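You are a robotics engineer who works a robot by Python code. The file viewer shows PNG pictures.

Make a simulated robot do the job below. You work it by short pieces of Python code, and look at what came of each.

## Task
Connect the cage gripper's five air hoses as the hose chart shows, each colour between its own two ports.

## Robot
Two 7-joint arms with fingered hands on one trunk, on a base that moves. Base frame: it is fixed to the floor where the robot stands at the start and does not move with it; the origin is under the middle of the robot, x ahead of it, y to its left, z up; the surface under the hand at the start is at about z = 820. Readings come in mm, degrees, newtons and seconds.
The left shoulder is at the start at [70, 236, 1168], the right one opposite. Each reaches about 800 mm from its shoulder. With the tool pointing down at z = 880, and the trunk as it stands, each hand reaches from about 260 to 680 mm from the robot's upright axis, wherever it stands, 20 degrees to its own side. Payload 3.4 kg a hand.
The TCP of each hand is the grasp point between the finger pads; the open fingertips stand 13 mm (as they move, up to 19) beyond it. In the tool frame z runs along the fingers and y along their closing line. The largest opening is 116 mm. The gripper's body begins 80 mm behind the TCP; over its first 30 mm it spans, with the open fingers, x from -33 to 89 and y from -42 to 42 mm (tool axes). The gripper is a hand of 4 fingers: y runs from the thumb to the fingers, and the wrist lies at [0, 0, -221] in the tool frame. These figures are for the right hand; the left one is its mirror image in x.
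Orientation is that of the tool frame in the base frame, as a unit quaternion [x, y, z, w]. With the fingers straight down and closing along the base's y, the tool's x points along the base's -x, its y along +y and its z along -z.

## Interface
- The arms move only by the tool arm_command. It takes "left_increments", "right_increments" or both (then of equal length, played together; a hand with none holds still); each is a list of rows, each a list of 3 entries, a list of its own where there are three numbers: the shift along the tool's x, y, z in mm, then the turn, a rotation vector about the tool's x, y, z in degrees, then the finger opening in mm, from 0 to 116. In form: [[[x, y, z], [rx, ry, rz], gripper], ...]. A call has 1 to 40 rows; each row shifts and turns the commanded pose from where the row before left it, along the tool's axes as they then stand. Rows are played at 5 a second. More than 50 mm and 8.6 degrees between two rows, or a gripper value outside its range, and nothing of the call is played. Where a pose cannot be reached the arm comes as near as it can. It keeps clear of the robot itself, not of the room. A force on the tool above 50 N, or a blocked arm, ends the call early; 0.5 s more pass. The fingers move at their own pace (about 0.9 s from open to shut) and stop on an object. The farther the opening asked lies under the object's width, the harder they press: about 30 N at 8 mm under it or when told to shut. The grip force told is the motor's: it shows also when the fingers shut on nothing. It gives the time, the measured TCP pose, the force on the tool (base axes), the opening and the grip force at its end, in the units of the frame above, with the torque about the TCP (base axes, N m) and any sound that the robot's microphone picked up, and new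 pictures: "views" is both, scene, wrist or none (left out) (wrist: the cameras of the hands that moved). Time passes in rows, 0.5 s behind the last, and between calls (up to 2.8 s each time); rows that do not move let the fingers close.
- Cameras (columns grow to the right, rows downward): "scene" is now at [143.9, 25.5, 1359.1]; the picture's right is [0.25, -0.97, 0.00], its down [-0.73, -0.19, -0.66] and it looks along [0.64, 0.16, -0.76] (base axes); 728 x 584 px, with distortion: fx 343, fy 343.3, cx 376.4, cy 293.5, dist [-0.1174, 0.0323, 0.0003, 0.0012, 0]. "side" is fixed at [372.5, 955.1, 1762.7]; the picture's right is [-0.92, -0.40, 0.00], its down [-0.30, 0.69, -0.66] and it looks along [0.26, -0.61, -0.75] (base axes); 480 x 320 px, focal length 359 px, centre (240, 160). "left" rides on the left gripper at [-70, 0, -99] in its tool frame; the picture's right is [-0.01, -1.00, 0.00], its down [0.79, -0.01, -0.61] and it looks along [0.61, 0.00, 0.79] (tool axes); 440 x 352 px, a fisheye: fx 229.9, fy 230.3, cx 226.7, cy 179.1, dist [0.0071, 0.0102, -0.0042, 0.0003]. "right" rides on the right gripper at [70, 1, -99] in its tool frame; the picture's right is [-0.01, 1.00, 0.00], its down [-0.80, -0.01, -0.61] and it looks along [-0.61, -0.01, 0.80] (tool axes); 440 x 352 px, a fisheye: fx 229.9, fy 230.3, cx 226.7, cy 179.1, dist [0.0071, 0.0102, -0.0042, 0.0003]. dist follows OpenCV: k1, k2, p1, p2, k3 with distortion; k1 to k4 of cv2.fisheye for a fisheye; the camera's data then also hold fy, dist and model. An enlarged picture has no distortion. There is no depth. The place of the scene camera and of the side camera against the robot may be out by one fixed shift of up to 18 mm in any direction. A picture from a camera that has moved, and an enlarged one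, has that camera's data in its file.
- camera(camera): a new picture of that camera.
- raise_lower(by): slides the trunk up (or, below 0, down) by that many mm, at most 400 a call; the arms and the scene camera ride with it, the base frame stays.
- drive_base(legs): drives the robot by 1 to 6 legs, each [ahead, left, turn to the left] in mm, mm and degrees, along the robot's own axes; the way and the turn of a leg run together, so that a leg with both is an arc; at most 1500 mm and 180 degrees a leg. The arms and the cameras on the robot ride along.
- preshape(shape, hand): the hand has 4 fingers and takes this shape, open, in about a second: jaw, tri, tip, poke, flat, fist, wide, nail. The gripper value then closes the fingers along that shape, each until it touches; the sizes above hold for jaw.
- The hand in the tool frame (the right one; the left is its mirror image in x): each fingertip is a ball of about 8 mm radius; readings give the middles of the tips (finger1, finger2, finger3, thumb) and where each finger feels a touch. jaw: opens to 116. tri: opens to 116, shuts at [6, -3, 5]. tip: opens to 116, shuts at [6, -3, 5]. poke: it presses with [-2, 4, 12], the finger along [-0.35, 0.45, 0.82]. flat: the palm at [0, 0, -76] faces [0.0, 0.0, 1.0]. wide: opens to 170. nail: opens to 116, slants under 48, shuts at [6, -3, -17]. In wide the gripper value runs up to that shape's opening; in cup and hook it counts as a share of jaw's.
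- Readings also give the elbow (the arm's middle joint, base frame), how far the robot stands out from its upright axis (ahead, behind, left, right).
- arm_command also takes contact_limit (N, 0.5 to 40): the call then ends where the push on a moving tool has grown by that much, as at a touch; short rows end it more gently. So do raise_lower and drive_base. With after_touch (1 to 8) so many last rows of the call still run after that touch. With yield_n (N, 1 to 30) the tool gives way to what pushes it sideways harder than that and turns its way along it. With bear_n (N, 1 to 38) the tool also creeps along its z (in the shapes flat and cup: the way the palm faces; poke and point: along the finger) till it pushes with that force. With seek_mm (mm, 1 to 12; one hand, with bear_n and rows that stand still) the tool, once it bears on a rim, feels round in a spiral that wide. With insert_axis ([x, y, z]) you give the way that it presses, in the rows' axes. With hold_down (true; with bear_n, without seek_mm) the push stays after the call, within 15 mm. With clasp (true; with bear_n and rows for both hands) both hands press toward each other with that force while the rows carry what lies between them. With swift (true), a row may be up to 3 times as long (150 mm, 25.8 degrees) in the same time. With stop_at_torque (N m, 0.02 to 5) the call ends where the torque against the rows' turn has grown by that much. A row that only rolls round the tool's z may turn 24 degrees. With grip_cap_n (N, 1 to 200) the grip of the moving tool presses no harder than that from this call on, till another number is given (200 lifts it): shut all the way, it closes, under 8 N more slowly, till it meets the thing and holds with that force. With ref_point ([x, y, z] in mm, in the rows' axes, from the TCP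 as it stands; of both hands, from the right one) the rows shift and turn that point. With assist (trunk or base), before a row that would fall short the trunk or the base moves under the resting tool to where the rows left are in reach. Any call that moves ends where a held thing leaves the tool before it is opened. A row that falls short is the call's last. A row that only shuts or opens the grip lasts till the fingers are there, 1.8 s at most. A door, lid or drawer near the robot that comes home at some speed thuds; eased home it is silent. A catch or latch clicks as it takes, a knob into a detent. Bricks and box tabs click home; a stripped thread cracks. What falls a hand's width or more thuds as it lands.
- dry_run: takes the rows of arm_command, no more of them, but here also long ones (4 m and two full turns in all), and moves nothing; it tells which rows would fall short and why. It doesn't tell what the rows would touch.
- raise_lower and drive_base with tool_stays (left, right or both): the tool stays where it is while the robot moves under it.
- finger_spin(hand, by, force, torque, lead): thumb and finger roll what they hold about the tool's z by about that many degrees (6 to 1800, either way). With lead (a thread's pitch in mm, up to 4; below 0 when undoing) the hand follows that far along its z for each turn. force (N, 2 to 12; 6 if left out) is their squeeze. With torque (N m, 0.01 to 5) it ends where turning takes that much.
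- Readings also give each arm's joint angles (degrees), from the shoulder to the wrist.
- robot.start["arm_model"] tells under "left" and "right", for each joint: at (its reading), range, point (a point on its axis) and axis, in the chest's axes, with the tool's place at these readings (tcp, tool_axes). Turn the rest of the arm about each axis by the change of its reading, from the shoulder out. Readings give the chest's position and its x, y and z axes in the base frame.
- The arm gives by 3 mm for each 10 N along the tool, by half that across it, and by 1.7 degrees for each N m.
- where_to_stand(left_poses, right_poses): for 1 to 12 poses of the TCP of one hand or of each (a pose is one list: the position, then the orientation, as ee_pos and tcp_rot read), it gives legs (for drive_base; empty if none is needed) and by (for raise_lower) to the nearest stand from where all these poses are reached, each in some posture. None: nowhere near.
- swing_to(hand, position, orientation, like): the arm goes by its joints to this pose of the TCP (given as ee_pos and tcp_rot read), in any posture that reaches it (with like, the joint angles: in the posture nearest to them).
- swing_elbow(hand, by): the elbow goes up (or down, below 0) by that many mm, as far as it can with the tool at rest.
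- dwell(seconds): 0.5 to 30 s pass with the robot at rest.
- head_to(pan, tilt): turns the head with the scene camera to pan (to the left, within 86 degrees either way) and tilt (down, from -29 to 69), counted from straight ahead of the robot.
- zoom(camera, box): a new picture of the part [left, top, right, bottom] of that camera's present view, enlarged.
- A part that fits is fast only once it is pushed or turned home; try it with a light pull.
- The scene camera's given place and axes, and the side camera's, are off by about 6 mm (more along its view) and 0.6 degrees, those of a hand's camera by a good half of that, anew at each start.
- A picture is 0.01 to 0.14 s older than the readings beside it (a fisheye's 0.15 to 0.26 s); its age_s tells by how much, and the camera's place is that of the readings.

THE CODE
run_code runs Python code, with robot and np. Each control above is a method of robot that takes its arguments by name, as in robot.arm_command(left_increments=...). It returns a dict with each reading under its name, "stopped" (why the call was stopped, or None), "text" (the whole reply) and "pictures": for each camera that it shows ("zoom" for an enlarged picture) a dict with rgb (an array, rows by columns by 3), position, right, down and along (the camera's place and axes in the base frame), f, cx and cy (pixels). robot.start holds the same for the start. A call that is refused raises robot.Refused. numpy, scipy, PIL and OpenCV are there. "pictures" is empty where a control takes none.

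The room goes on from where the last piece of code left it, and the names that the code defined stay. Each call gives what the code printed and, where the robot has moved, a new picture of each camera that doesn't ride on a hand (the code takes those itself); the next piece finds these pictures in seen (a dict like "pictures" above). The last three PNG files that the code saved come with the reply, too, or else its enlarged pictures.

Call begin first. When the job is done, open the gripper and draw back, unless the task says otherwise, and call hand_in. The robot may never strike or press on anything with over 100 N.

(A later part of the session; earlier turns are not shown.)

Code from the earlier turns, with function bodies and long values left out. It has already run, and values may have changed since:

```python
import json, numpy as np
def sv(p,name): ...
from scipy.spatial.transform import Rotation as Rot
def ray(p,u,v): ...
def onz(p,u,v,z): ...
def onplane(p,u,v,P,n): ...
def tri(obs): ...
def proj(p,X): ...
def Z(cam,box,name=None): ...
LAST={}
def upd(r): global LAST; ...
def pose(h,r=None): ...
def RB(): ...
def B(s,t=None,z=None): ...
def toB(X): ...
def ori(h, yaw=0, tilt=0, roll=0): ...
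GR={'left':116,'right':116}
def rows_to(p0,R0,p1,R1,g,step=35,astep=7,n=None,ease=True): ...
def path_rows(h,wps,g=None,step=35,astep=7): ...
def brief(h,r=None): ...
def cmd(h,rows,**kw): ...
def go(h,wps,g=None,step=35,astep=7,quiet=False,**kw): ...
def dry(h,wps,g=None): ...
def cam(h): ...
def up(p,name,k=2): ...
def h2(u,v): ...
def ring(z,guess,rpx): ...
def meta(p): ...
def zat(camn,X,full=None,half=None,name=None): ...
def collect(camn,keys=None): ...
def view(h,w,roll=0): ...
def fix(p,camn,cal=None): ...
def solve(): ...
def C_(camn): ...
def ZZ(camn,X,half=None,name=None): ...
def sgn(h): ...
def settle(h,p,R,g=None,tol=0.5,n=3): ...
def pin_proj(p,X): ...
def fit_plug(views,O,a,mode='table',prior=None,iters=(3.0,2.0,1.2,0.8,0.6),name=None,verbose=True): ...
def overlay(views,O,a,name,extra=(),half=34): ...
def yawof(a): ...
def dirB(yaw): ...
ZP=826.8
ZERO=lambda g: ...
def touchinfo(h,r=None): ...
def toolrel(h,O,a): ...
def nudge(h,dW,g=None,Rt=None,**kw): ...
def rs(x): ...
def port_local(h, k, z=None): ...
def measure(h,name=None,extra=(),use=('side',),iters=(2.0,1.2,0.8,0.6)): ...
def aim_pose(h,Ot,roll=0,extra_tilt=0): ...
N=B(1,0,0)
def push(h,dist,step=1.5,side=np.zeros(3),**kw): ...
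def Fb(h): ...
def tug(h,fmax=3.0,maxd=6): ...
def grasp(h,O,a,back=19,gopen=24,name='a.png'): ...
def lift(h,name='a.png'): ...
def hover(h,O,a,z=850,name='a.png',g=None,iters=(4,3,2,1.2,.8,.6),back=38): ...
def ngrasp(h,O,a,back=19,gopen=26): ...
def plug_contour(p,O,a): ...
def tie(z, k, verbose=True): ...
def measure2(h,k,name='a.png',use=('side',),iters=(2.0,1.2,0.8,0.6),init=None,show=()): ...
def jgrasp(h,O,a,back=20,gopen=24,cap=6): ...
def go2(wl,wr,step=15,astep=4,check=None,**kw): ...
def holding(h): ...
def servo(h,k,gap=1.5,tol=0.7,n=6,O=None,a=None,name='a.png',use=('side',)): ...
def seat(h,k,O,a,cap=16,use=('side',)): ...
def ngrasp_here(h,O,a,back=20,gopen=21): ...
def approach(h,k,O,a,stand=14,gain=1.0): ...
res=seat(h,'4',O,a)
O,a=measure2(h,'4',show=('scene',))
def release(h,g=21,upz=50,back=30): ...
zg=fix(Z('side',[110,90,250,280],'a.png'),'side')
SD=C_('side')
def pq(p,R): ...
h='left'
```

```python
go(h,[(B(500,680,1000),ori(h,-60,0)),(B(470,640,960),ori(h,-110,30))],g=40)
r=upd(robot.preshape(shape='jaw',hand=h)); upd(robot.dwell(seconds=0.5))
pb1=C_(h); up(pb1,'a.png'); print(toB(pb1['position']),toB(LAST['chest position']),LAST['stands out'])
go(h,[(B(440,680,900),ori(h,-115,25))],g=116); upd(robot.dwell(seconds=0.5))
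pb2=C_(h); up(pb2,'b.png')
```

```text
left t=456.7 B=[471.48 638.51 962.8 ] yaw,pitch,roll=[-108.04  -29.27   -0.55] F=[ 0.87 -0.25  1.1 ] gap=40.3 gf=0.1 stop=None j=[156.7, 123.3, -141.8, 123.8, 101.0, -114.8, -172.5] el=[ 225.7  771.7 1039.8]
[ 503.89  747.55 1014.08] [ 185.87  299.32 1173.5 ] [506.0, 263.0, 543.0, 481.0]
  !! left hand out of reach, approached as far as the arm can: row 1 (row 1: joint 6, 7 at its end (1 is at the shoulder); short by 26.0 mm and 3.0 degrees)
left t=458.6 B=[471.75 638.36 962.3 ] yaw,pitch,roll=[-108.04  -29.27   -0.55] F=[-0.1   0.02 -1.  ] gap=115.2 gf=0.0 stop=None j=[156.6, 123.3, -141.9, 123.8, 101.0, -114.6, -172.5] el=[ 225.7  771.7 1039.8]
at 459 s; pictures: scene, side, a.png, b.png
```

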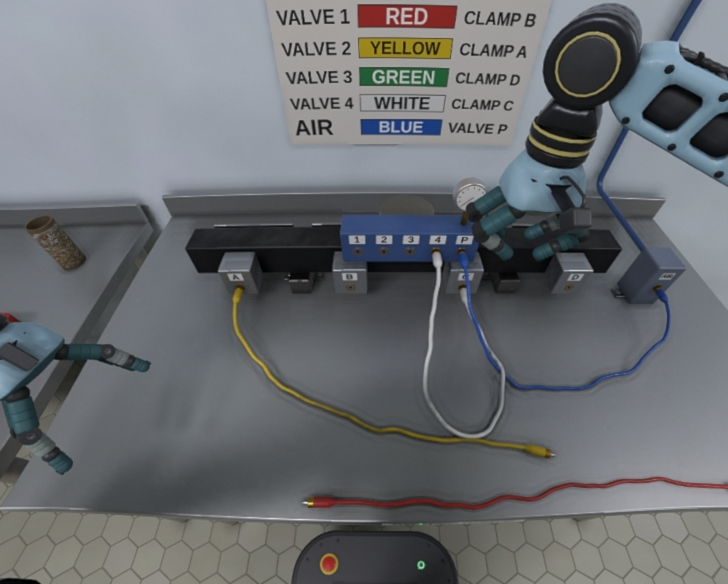

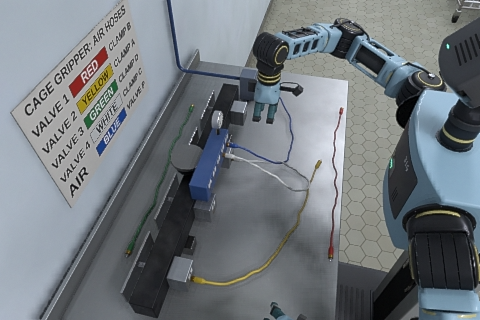

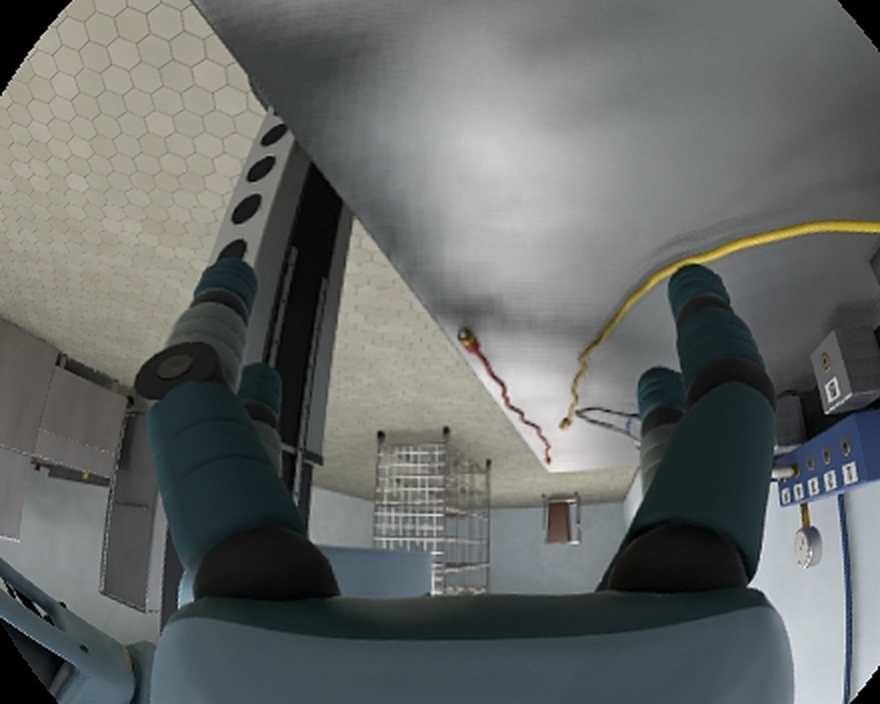

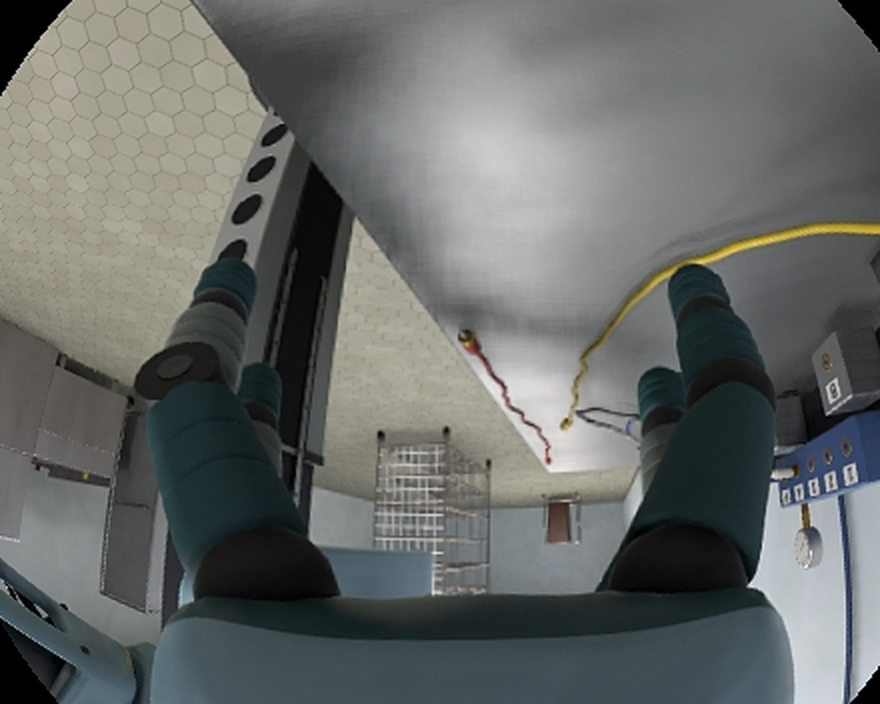

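```python
T_=B(0,1,0)
for nm,u,v,ts in [('chest bottom front',432,552,(400,430,460)),('chest bottom mid',325,548,(400,430,460)),('column left front edge',268,350,(360,380)),('column right front edge',335,350,(220,240)),('rail thing',322,460,(220,260))]:
    print(nm,[toB(onplane(pb2,*h2(u,v),B(0,t,0),T_)).round().tolist() for t in ts])
go(h,[(B(520,660,1020),ori(h,-40,0)),(B(560,600,1050),ori(h,40,0))],g=34)
sv(Z('side',[330,120,480,320]),'a.png')
```

```text
chest bottom front [[371.0, 400.0, 1016.0], [383.0, 430.0, 1015.0], [394.0, 460.0, 1015.0]]
chest bottom mid [[271.0, 400.0, 1018.0], [291.0, 430.0, 1017.0], [311.0, 460.0, 1017.0]]
column left front edge [[133.0, 360.0, 793.0], [152.0, 380.0, 804.0]]
column right front edge [[138.0, 220.0, 732.0], [152.0, 240.0, 743.0]]
rail thing [[136.0, 220.0, 899.0], [164.0, 260.0, 908.0]]
left t=464.2 B=[ 560.34  599.16 1050.4 ] yaw,pitch,roll=[40.01 -0.19  0.42] F=[-0.67  0.22  0.9 ] gap=34.9 gf=0.0 stop=None j=[130.2, 77.3, -113.2, 123.6, 105.7, -99.1, -3.6] el=[ 331.68  795.05 1216.3 ]
at 464 s; pictures: scene, side, a.png
```

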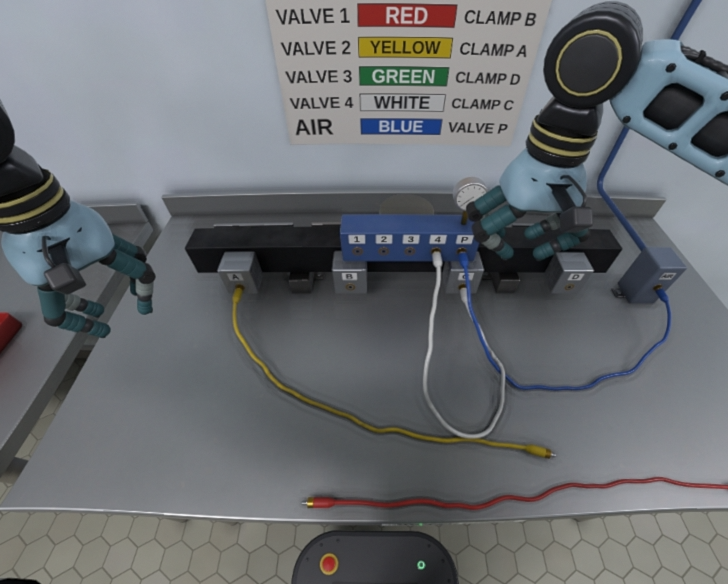

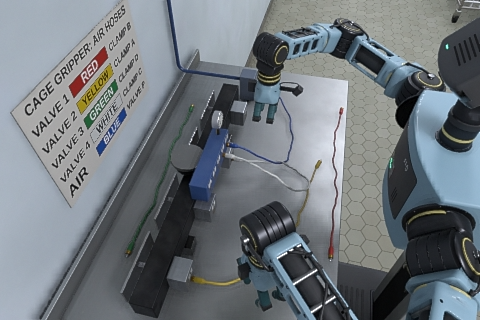

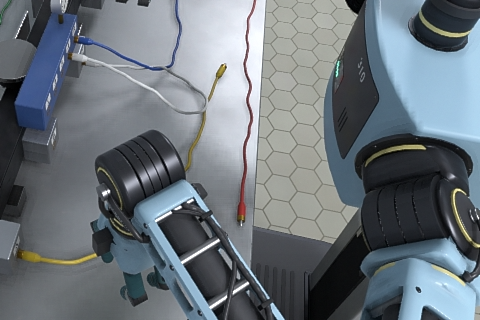

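```python
go('right',[(B(560,-80,1100),ori('right',-10))])
r=upd(robot.drive_base(legs=[[100,-30,0]])); print(r['stopped'],r['robot x, y, heading'],r.get('heard'))
r=upd(robot.drive_base(legs=[[60,0,0]])); print(r['stopped'],r['robot x, y, heading'],r.get('heard'),toB(r['chest position']))
print(brief('left')); print(brief('right'))
wps=[(B(830,500,1080),ori(h,70)),(B(930,440,1010),ori(h,90))]
t=dry(h,wps); print(t)
print(dry(h,wps+[(B(945,474,812),ori(h,92))]))
if 'every row' in t:
    go(h,wps,g=40,contact_limit=5); upd(robot.dwell(seconds=0.5)); pg1=C_(h); up(pg1,'a.png')
```

```text
right t=466.6 B=[ 559.13  -78.5  1099.4 ] yaw,pitch,roll=[-10.12  -0.11   0.11] F=[-0.   -0.61  0.1 ] gap=24.9 gf=0.1 stop=None j=[96.8, 81.9, -69.2, 112.9, 102.4, -114.5, -46.5] el=[ 312.45 -206.64 1187.9 ]
None [231.6, 312.9, 9.0] None
None [290.2, 322.9, 9.3] None [ 347.72  267.55 1171.3 ]
left t=470.5 B=[ 720.69  565.82 1049.5 ] yaw,pitch,roll=[39.91 -0.04  0.36] F=[ 0.48 -0.18  0.  ] gap=34.9 gf=0.1 stop=None j=[130.1, 77.1, -113.2, 123.6, 105.7, -99.0, -3.6] el=[ 495.57  762.72 1218.6 ]
right t=470.5 B=[ 719.38 -110.09 1099.  ] yaw,pitch,roll=[-10.23  -0.11   0.11] F=[ 0.75 -0.33  0.1 ] gap=24.9 gf=0.0 stop=None j=[96.7, 81.8, -69.3, 112.9, 102.3, -114.4, -46.4] el=[ 469.84 -240.68 1189.8 ]
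every row is in reach
left fingertips at the last pose, as now bent (base frame): [[868.0, 579.0, 1006.0], [862.0, 616.0, 1006.0], [813.0, 608.0, 1006.0], [819.0, 570.0, 1007.0]]
every row is in reach
left fingertips at the last pose, as now bent (base frame): [[878.0, 616.0, 808.0], [870.0, 653.0, 808.0], [821.0, 643.0, 808.0], [829.0, 606.0, 809.0]]
left t=482.4 B=[ 930.54  440.22 1012.  ] yaw,pitch,roll=[89.93 -0.47 -0.2 ] F=[-0.44  0.38 -0.4 ] gap=40.3 gf=0.0 stop=None j=[110.6, 25.6, -114.4, 65.4, 112.7, -84.5, 35.4] el=[ 663.5   594.07 1249.9 ]
at 483 s; pictures: scene, side, a.png
```

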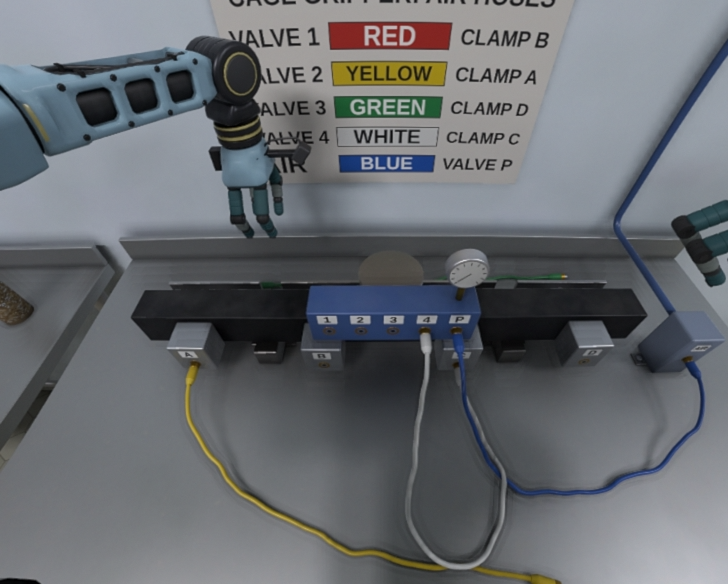

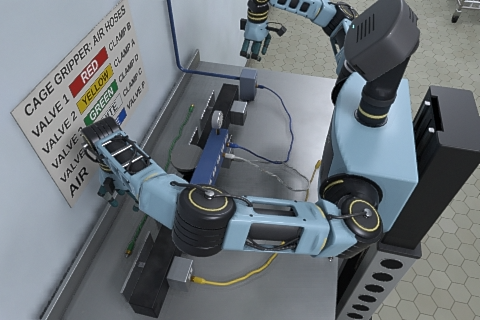

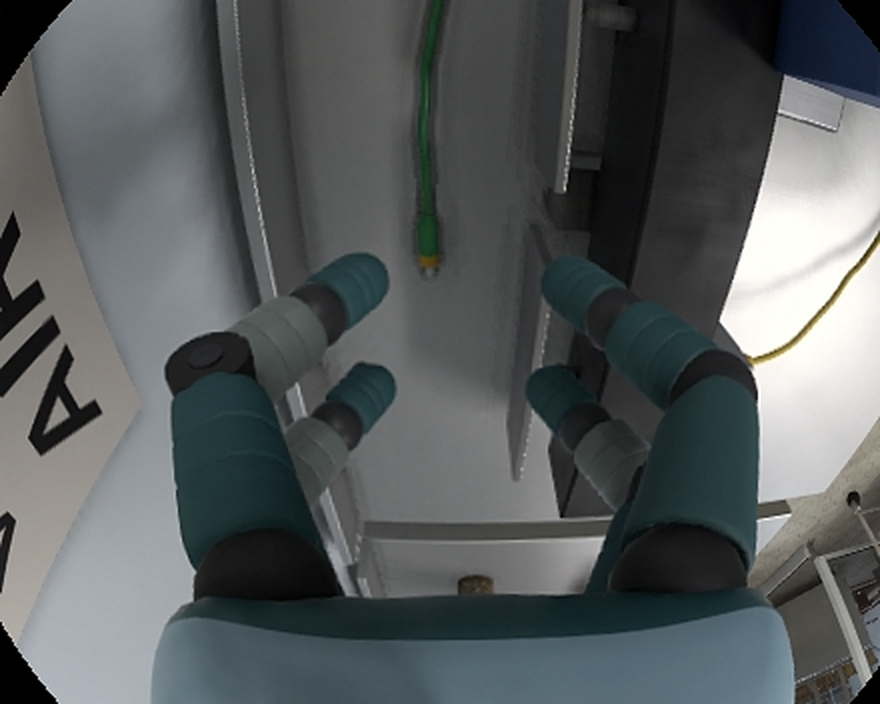

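```python
S=C_('scene')
X,e=tri([(S,171,283),(pg1,*h2(519,478))]); print('plate corner',toB(X),e); zp=X[2]
print('plate edge',[toB(onz(pg1,*h2(u,v),zp)).round().tolist() for u,v in [(556,192),(567,192),(569,10),(535,380)]])
X,e=tri([(S,120,238),(pg1,*h2(352,563))]); print('splash corner',toB(X),e); zs=X[2]
print('splash top inner',[toB(onz(pg1,*h2(u,v),zs)).round().tolist() for u,v in [(238,10),(256,200),(274,295)]])
print('splash foot',[toB(onz(pg1,*h2(u,v),820)).round().tolist() for u,v in [(285,10),(296,200)]])
rear=onz(pg1,*h2(428,213),ZP); tip=onz(pg1,*h2(430,277),ZP); a=(tip-rear)/np.linalg.norm(tip-rear); O=tip-9*a
O,a=fit_plug([ZZ(h,O-12*a,37)],O,a,name='a.png',iters=(4,3,2,1.2,.8,.6)); print(toB(O),yawof(a))
print('chart corner',toB(tri([(S,518,184),(C_('side'),134,104)])[0]), toB(tri([(pg1,*h2(142,407)),(C_('side'),73,206)])[0]))
```

```text
plate corner [885.31 630.52 907.97] [0.4, 0.4]
plate edge [[888.0, 426.0, 908.0], [883.0, 426.0, 908.0], [889.0, 343.0, 908.0], [886.0, 537.0, 908.0]]
splash corner [1042.68  828.58  881.48] [1.9, 1.9]
splash top inner [[1040.0, 333.0, 881.0], [1042.0, 436.0, 881.0], [1042.0, 496.0, 881.0]]
splash foot [[1037.0, 330.0, 820.0], [1041.0, 457.0, 820.0]]
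  fit n 86 inliers 73 per view [73]
[950.48 503.46 826.8 ] 91.30044875770338
chart corner [1163.61  -51.65  905.53] [1064.96  483.61  994.71]
at 483 s; pictures: a.png
```

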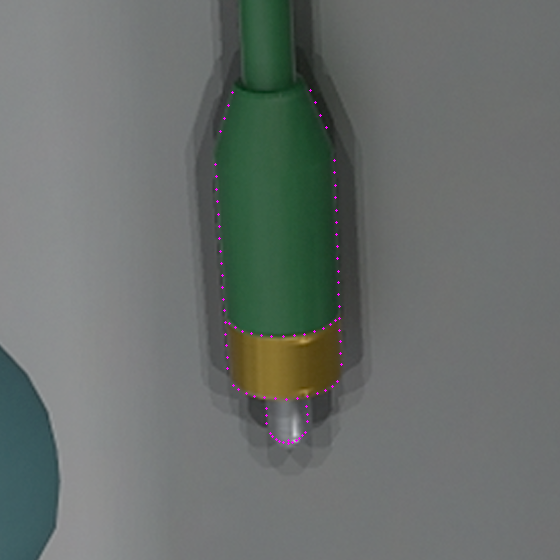

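```python
cmd(h,[ZERO(22)]*3); pg2=C_(h); up(pg2,'a.png'); p,R=pose(h)
for u,v in [(166,370),(757,390),(175,480),(755,500)]:
    X=onplane(pg1,*h2(u,v),p+R@[-19,0,0],R[:,0]); print('open40',R.T@(X-p))
print([toB(onz(pg1,*h2(u,v),823)).round(1).tolist() for u,v in [(428,200),(425,140),(427,80),(433,40),(439,2)]])
SD=C_('side')
print([toB(onz(zg,u,v,823)).round().tolist() for u,v in [(166,250),(180,218),(196,190),(205,160),(218,130),(228,95),(241,70),(255,42)]])
```

```text
open40 [-19.    64.81 -33.6 ]
open40 [-19.   -60.06 -38.23]
open40 [-19.    48.16 -61.54]
open40 [-19.   -44.71 -65.13]
[[951.3, 458.9, 823.0], [952.8, 419.1, 823.0], [951.3, 381.2, 823.0], [947.8, 356.6, 823.0], [944.5, 333.1, 823.0]]
[[948.0, 452.0, 823.0], [950.0, 387.0, 823.0], [945.0, 324.0, 823.0], [955.0, 255.0, 823.0], [957.0, 178.0, 823.0], [971.0, 82.0, 823.0], [970.0, 4.0, 823.0], [969.0, -90.0, 823.0]]
at 484 s; pictures: scene, side, a.png
```

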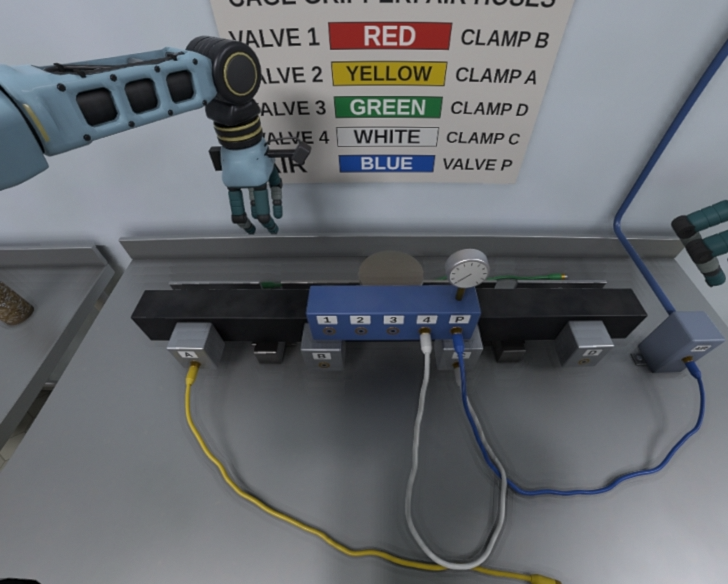

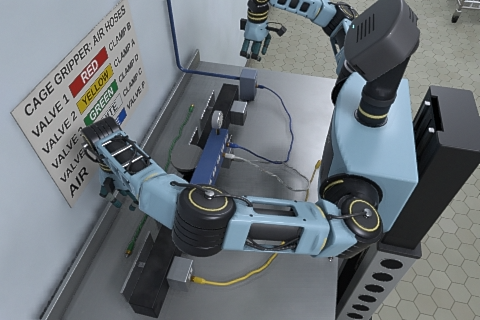

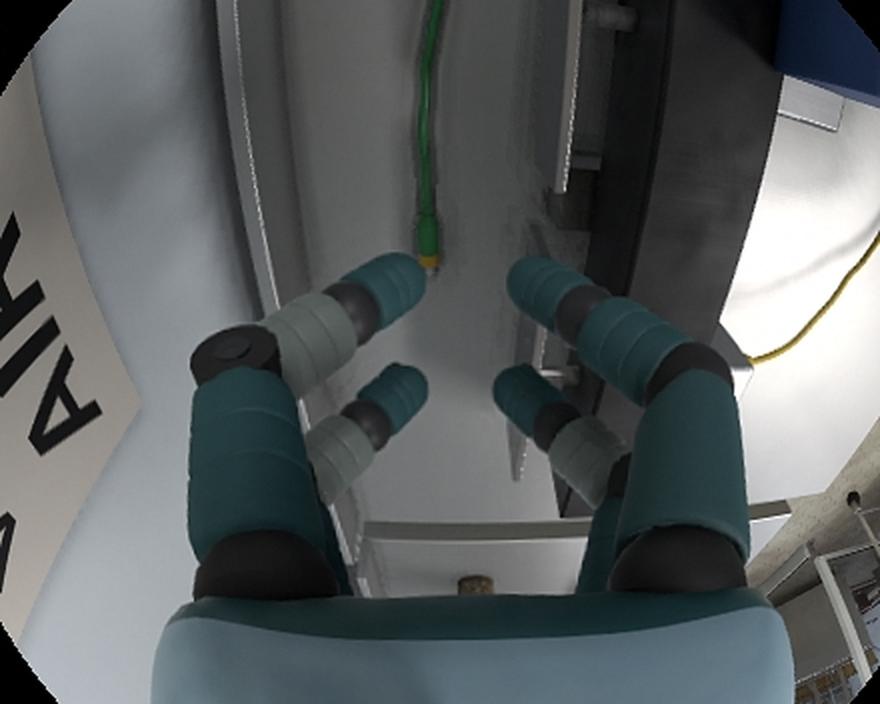

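```python
Rg=ori(h,91)
go(h,[(B(959,425,950),Rg)],step=20); upd(robot.dwell(seconds=0.5))
go(h,[(B(959,425,880),Rg)],step=5,contact_limit=3); upd(robot.dwell(seconds=0.5))
pg3=C_(h); up(pg3,'a.png')
O,a=fit_plug([ZZ(h,O-12*a,37)],O,a,iters=(3,2,1.2,.8,.6)); print(toB(O),yawof(a))
```

```text
left t=485.7 B=[957.1  424.32 948.4 ] yaw,pitch,roll=[90.98  0.36  0.44] F=[-0.35 -0.24 -1.3 ] gap=22.7 gf=0.1 stop=None j=[100.6, 18.0, -113.4, 51.9, 111.1, -80.9, 31.7] el=[ 681.27  559.2  1207.5 ]
left t=489.5 B=[959.78 426.29 879.6 ] yaw,pitch,roll=[90.98 -0.23 -0.1 ] F=[-0.4  -0.54 -0.4 ] gap=22.7 gf=0.0 stop=None j=[93.0, 16.0, -115.4, 48.5, 108.8, -73.7, 30.8] el=[ 687.05  549.26 1175.3 ]
  fit n 70 inliers 57 per view [57]
[949.85 503.02 826.8 ] 90.86625261868923
at 490 s; pictures: scene, side, a.png
```

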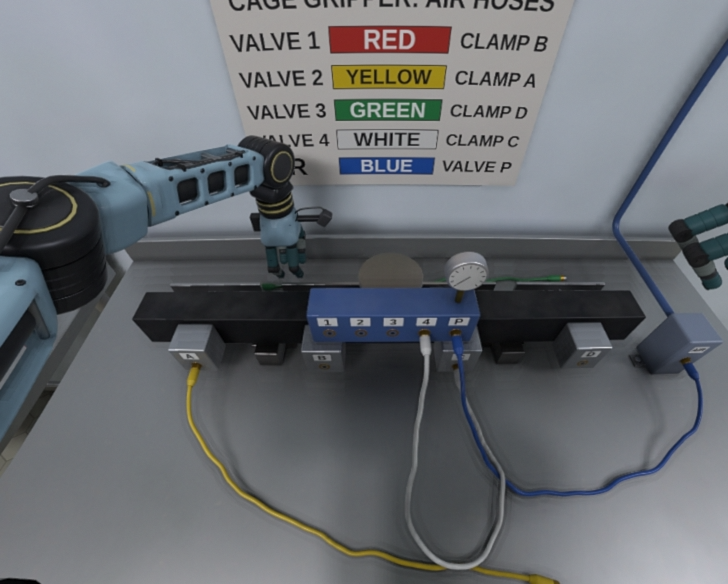

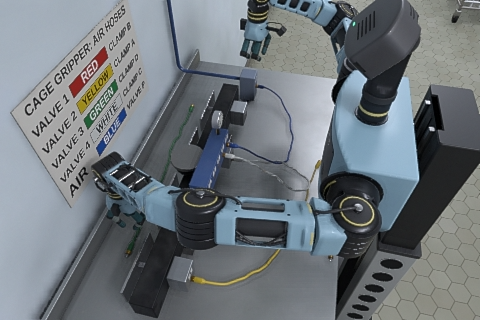

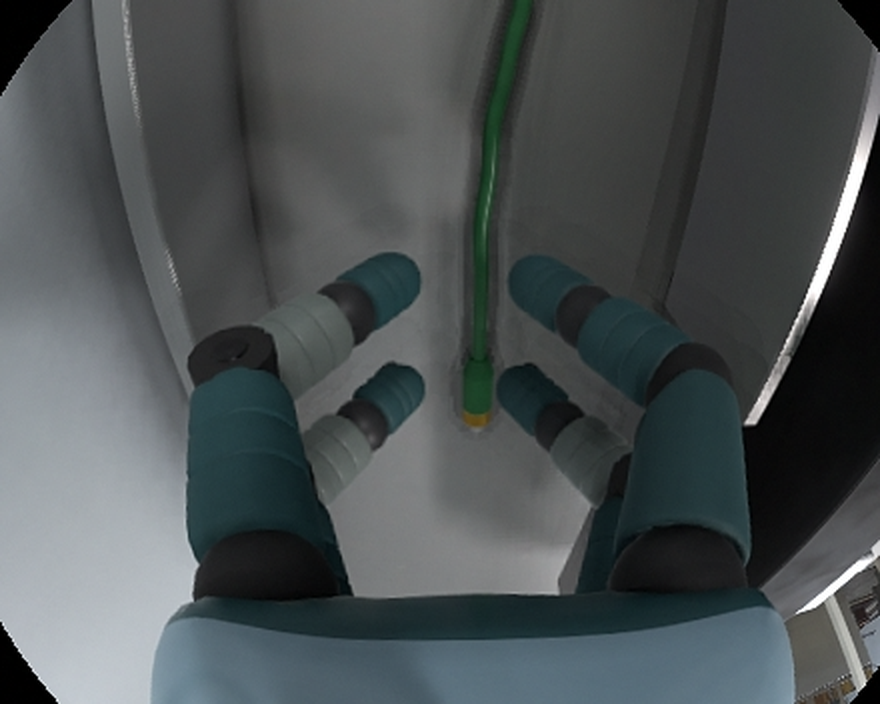

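```python
print([toB(onz(pg3,*h2(u,v),823)).round(1).tolist() for u,v in [(479,340),(481,260),(486,190),(495,120)]])
go(h,[(B(956,430,840),Rg)],step=5,contact_limit=3); upd(robot.dwell(seconds=0.5)); print(brief(h)[:110])
pg4=C_(h); up(pg4,'a.png')
r=cmd(h,[ZERO(22)]*8,bear_n=3.5); print(brief(h)[:125],touchinfo(h))
r=cmd(h,[ZERO(0)]*7,bear_n=3.5,grip_cap_n=15); print(brief(h)[:125],touchinfo(h))
r=cmd(h,[ZERO(0)]*3)
p,R=pose(h); go(h,[(p+B(3,0,35),R)],step=5,contact_limit=4); upd(robot.dwell(seconds=0.5)); print(touchinfo(h)); up(C_(h),'b.png'); sv(Z('side',[90,150,210,280]),'c.png')
```

```text
[[951.3, 461.6, 823.0], [952.6, 425.1, 823.0], [952.3, 397.7, 823.0], [950.6, 372.7, 823.0]]
left t=492.5 B=[955.67 428.93 842.3 ] yaw,pitch,roll=[90.98  0.32  0.03] F=[-0.27 -0.97  1.2 ] gap=22.7 gf=0.2 stop=None j=[88.5, 15.9, -115.1, 47.1, 107.1, -70.3, 30.1] el=[ 685.69  549.6  1157.7 ]
left t=493.0 B=[955.67 428.93 842.4 ] yaw,pitch,roll=[90.98  0.32  0.03] F=[-0.54  0.3   0.08] gap=22.7 gf=0.1
left t=494.8 B=[956.4  429.01 833.8 ] yaw,pitch,roll=[90.98  0.16  0.02] F=[0.3  0.02 0.71] gap=23.0 gf=0.1 stop=None j=[87.4 tips [[-19.1, 19.2, 4.0], [18.6, 18.8, 5.1], [18.7, -18.2, 4.2], [-18.7, -19.5, 3.8]] touch [None, [20.1, 21.2, 14.0], [20.3, -19.8, 14.2], None]
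left t=496.9 B=[956.3  429.02 835.5 ] yaw,pitch,roll=[90.82  0.18 -0.15] F=[ 0.71 -0.27  4.84] gap=0.0 gf=15.2 stop=None j=[8 tips [[-19.3, 9.4, 5.9], [19.3, 8.6, 6.0], [19.4, -8.5, 6.1], [-18.6, -3.5, 5.9]] touch [None, [19.1, 10.2, 15.4], [18.7, -10.4, 15.0], None]
left t=499.8 B=[957.64 428.59 868.2 ] yaw,pitch,roll=[90.82  0.09 -0.07] F=[-0.25 -0.87 -0.4 ] gap=0.0 gf=14.9 stop=None j=[91.1, 17.0, -113.4, 49.2, 106.3, -73.1, 31.1] el=[ 685.65  554.07 1169.1 ]
tips [[-19.3, 9.4, 5.9], [19.3, 8.6, 6.0], [19.4, -8.5, 6.1], [-17.7, -3.9, 5.8]] touch None
at 500 s; pictures: scene, side, a.png, b.png, c.png
```

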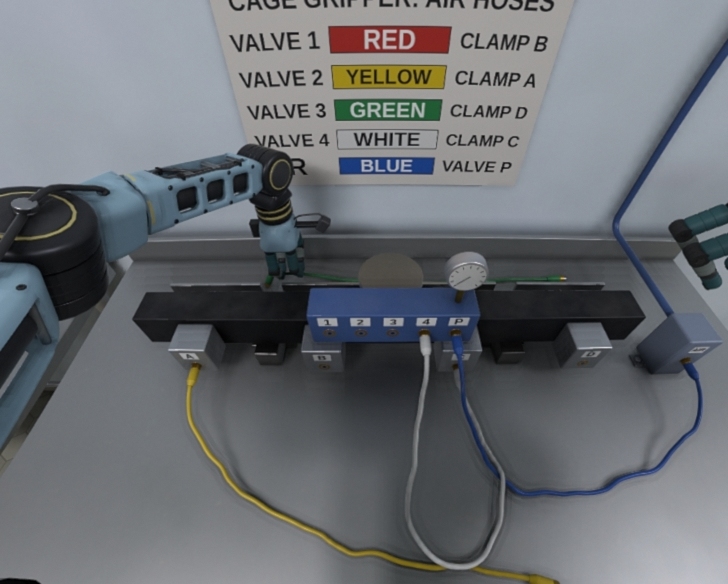

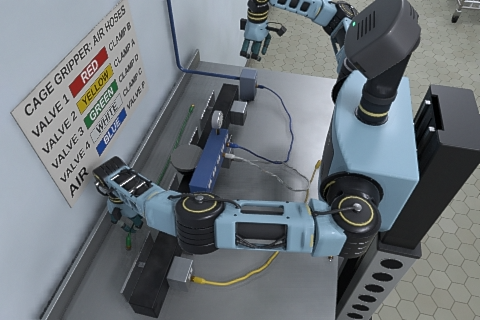

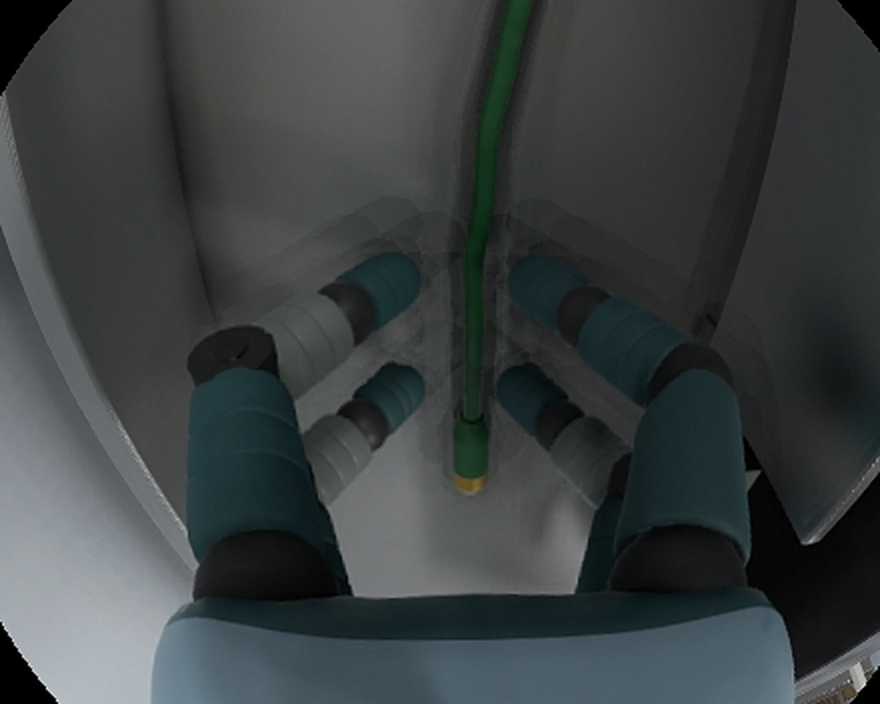

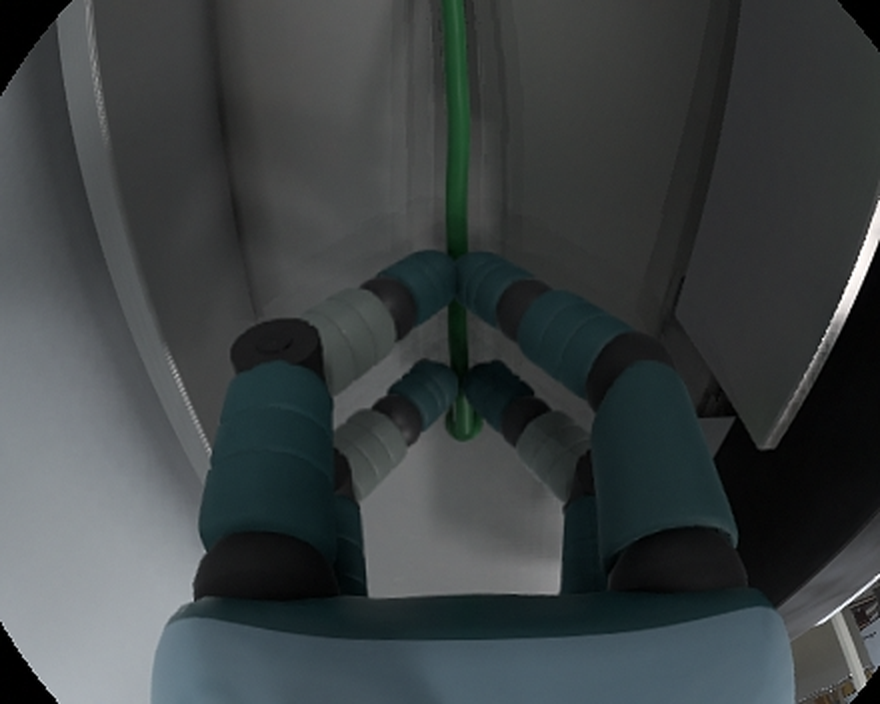

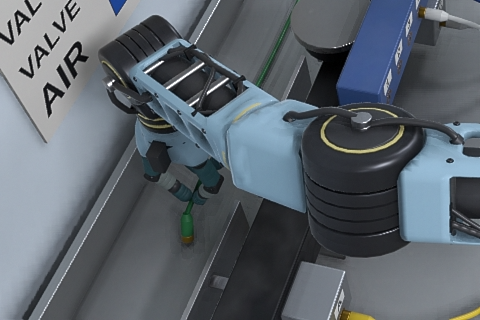

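```python
S=C_('scene'); SD=C_('side')
X,e=tri([(S,390,272),(SD,186,157)]); print('flange',toB(X),e, toB(onz(S,390,253,X[2])))
wps=[(B(958,440,960),ori(h,90,0)),(B(955,520,1060),ori(h,85,20)),(B(950,570,1200),ori(h,70,45))]
t=dry(h,wps); print(t)
if 'every row' in t:
    go(h,wps,step=12,astep=4); upd(robot.dwell(seconds=0.5)); sv(Z('side',[40,40,280,300]),'c.png')
```

```text
flange [852.2  239.58 970.46] [1.3, 1.3] [896.3  237.52 970.46]
every row is in reach
left fingertips at the last pose, as now bent (base frame): [[846.0, 716.0, 1182.0], [850.0, 742.0, 1209.0], [834.0, 745.0, 1209.0], [833.0, 719.0, 1183.0]]
left t=507.1 B=[ 950.86  570.76 1201.5 ] yaw,pitch,roll=[ 70.13 -44.96   0.35] F=[ 0.49 -0.69  0.4 ] gap=0.0 gf=15.1 stop=None j=[129.0, 20.6, -122.6, 63.1, 84.7, -102.5, 7.6] el=[ 632.7   573.45 1324.8 ]
at 508 s; pictures: scene, side, c.png
```

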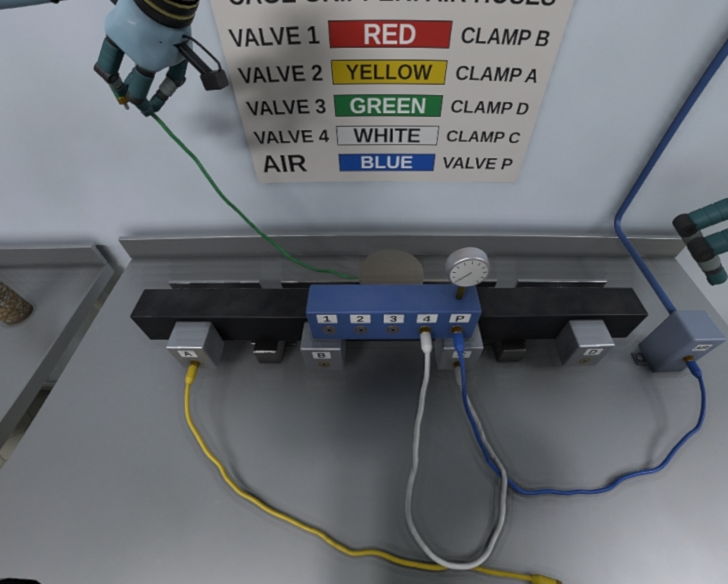

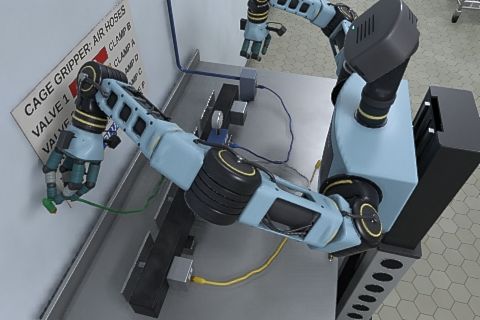

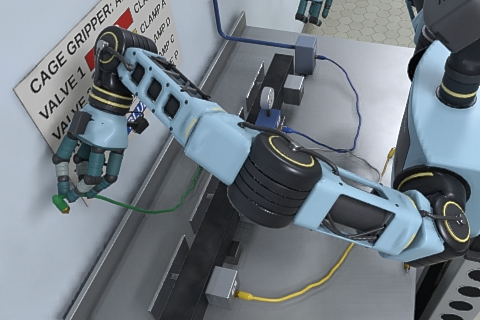

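```python
for by in (130,120):
    r=upd(robot.raise_lower(by=by)); print(r['stopped'],brief(h)[:120],r['trunk travel left (down, up)'])
wps=[(B(945,540,1530),ori(h,50,65)),(B(940,520,1620),ori(h,35,85))]
t=dry(h,wps); print(t)
if 'every row' in t:
    go(h,wps,step=8,astep=3); upd(robot.dwell(seconds=2)); sv(Z('side',[0,0,300,320]),'c.png')
```

```text
None left t=512.0 B=[ 951.5   569.74 1329.7 ] yaw,pitch,roll=[ 70.04 -44.94   0.57] F=[-0.25 -0.26  0.1 ] gap=0.0 gf=15.0 sto [-805.0, 135.0]
None left t=514.0 B=[ 952.2   569.11 1449.8 ] yaw,pitch,roll=[ 70.04 -44.94   0.57] F=[-0.02 -0.1  -0.8 ] gap=0.0 gf=14.5 sto [-925.0, 15.0]
every row is in reach
left fingertips at the last pose, as now bent (base frame): [[844.0, 672.0, 1602.0], [846.0, 674.0, 1640.0], [834.0, 687.0, 1640.0], [835.0, 681.0, 1603.0]]
left t=519.1 B=[ 937.43  522.25 1621.5 ] yaw,pitch,roll=[ 39.52 -85.18  -4.58] F=[ 0.18 -0.13 -0.5 ] gap=0.0 gf=15.1 stop=None j=[148.9, 32.6, -121.6, 99.3, 51.9, -88.4, 0.1] el=[ 558.25  627.95 1617.  ]
at 521 s; pictures: scene, side, c.png
```

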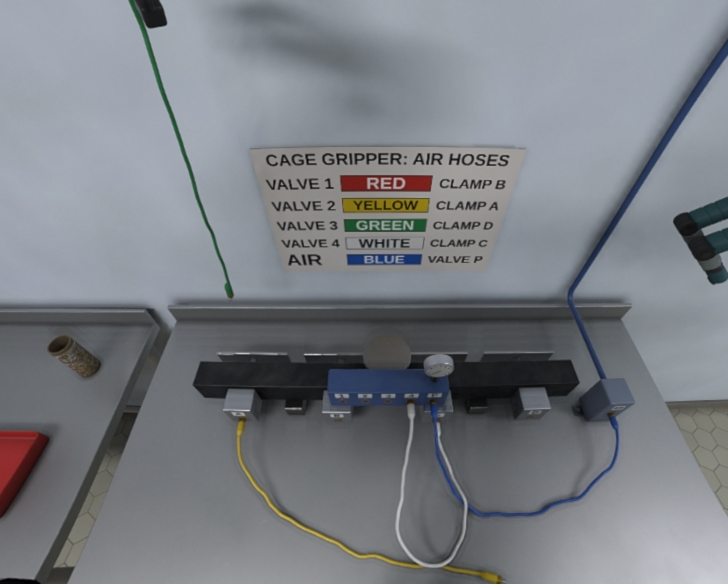

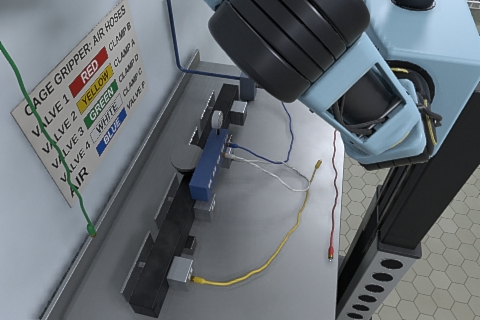

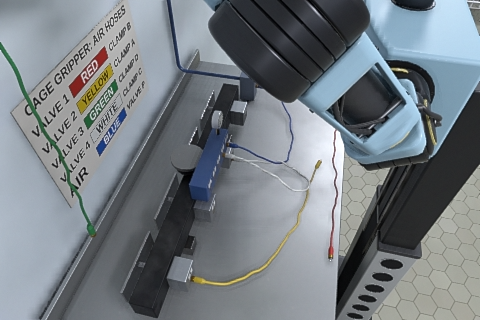

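```python
S=C_('scene'); SD=C_('side'); X,e=tri([(S,231,298),(SD,93,237)]); print('plug tip',toB(X),e)
assert X[2]>965
r=upd(robot.drive_base(legs=[[-100,0,0],[-100,30,0]])); print(r['stopped'],r['robot x, y, heading'],toB(r['chest position']))
wps=[(B(650,450,1640),ori(h,20,85))]
t=dry(h,wps); print(t)
if 'every row' in t: go(h,wps,step=6,astep=2)
upd(robot.dwell(seconds=4)); print(brief('right'))
for i in range(3):
    SD=C_('side'); sv(SD,'abc'[i]+'.png'); upd(robot.dwell(seconds=0.5))
```

```text
plug tip [ 946.5   571.75 1038.65] [1.3, 1.3]
None [90.7, 320.6, 9.3] [ 150.22  298.03 1419.3 ]
every row is in reach
left fingertips at the last pose, as now bent (base frame): [[566.0, 549.0, 1622.0], [570.0, 550.0, 1660.0], [561.0, 565.0, 1660.0], [560.0, 560.0, 1622.0]]
left t=532.1 B=[ 646.51  450.05 1642.4 ] yaw,pitch,roll=[ 20.21 -85.04  -0.24] F=[-0.18 -0.48 -0.6 ] gap=0.0 gf=15.4 stop=None j=[153.2, 33.2, -106.3, 113.4, 60.1, -93.5, -0.6] el=[ 335.12  658.73 1636.4 ]
right t=536.1 B=[ 517.58  -78.06 1347.6 ] yaw,pitch,roll=[-10.12   0.12   0.23] F=[-0.14 -0.03 -0.04] gap=24.9 gf=0.0 stop=None j=[94.0, 81.5, -65.8, 112.7, 102.3, -115.3, -46.3] el=[ 272.06 -204.26 1437.4 ]
at 538 s; pictures: scene, side, a.png, b.png, c.png
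```

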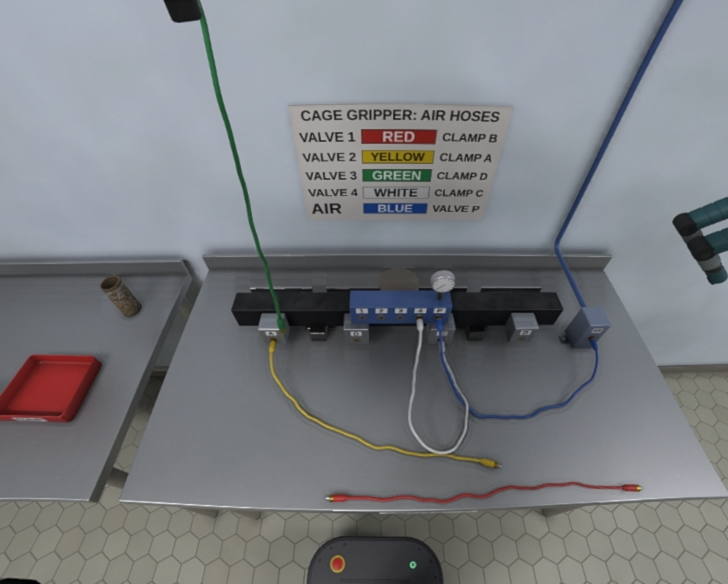

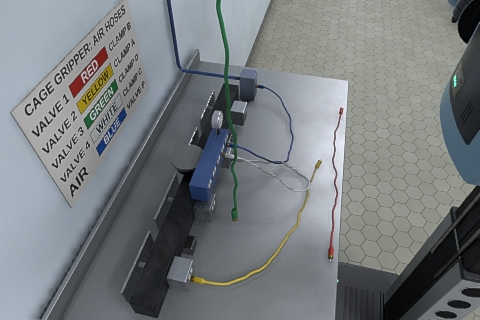

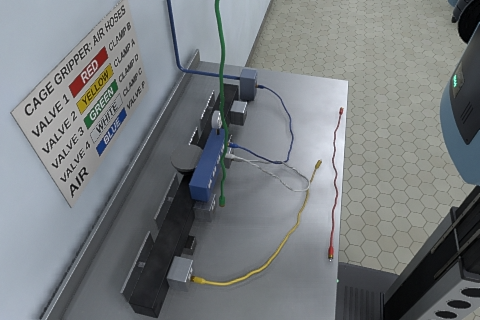

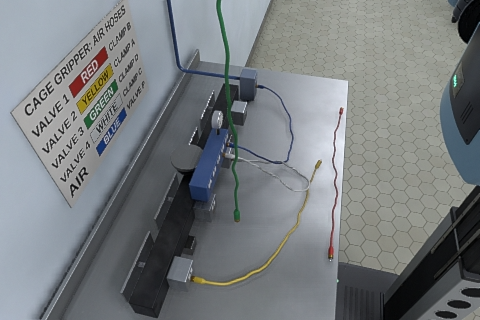

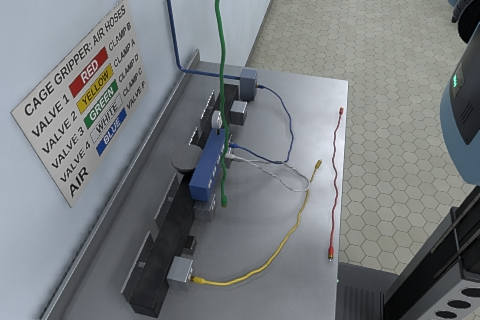

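```python
def green_bottom(c):
    p=C_(c); im=p['rgb'].astype(float); m=(im[...,1]>1.35*im[...,0]+5)&(im[...,1]>1.2*im[...,2]+3)
    if c=='side': m[:,:170]=0; m[:,380:]=0
    else: m[:250]=0; m[520:]=0; m[:,600:]=0
    ys,xs=np.nonzero(m); y=ys.max(); k=ys>y-9; return p,xs[k].mean(),ys[k].mean()
def track(n=4,dt=0.5):
    out=[]
    for i in range(n):
        X,e=tri([green_bottom('side'),green_bottom('scene')]); out.append(toB(X)); upd(robot.dwell(seconds=dt))
    return np.array(out)
upd(robot.dwell(seconds=25)); T=track(); print(T)
Pg=B(T.mean(0))
Rh=ori('right',-135,-90); print(toB(Rh[:,0]),toB(Rh[:,2]))
print(dry('right',[(B(520,150,1200),ori('right',-70,-40)),(Pg+[0,0,19]-Rh[:,2]*70,Rh),(Pg+[0,0,19]+Rh[:,2]*20,Rh)]))
```

```text
[[ 662.21  454.95 1084.04]
 [ 662.05  454.88 1084.43]
 [ 662.06  455.03 1084.39]
 [ 661.91  455.06 1084.54]]
[0. 0. 1.] [ 0.71  0.71 -0.  ]
every row is in reach
right fingertips at the last pose, as now bent (base frame): [[594.0, 553.0, 1122.0], [594.0, 553.0, 1084.0], [560.0, 577.0, 1084.0], [560.0, 577.0, 1122.0]]
at 568 s; pictures: scene, side
```

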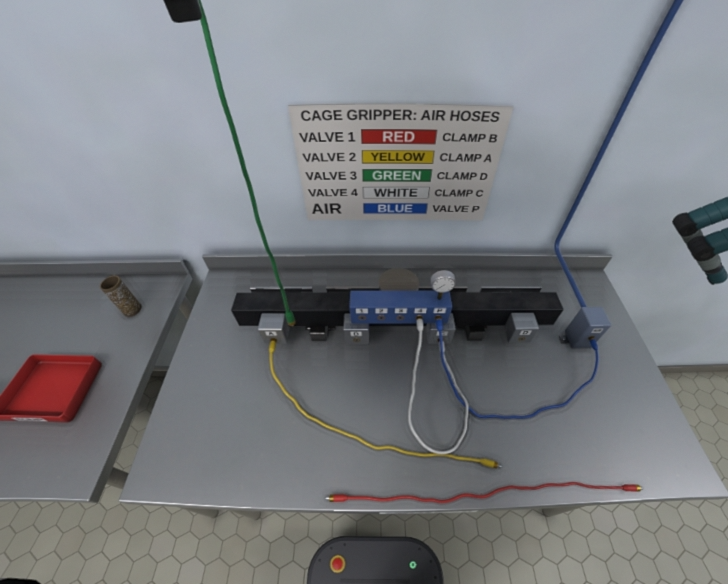

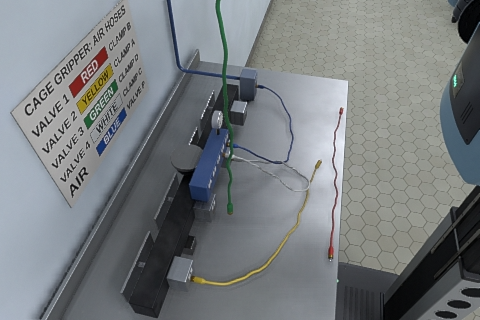

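```python
h='right'
r=upd(robot.preshape(shape='jaw',hand=h)); cmd(h,[ZERO(40)]*2,grip_cap_n=200)
go(h,[(B(520,150,1200),ori('right',-70,-40)),(Pg+[0,0,19]-Rh[:,2]*70,Rh)],step=20,astep=5); upd(robot.dwell(seconds=5))
T=track(2); print(T); Pg=B(T.mean(0))
O=Pg+[0,0,-18]; a=np.array([0,0,-1.]); up(C_(h),'b.png')
vs=[ZZ(h,Pg,37),ZZ('side',Pg,40),ZZ('scene',Pg,60)]; overlay(vs,O,a,'a.png')
```

```text
right t=578.3 B=[ 614.11  408.6  1101.9 ] yaw,pitch,roll=[-38.87  89.71  96.36] F=[ 0.28  0.46 -0.9 ] gap=38.6 gf=0.0 stop=None j=[52.6, 21.0, -108.2, 92.2, 113.4, 47.5, 35.7] el=[ 415.58  -10.43 1251.2 ]
[[ 659.63  457.99 1083.55]
 [ 659.09  457.73 1082.96]]
at 584 s; pictures: scene, side, b.png, a.png
```

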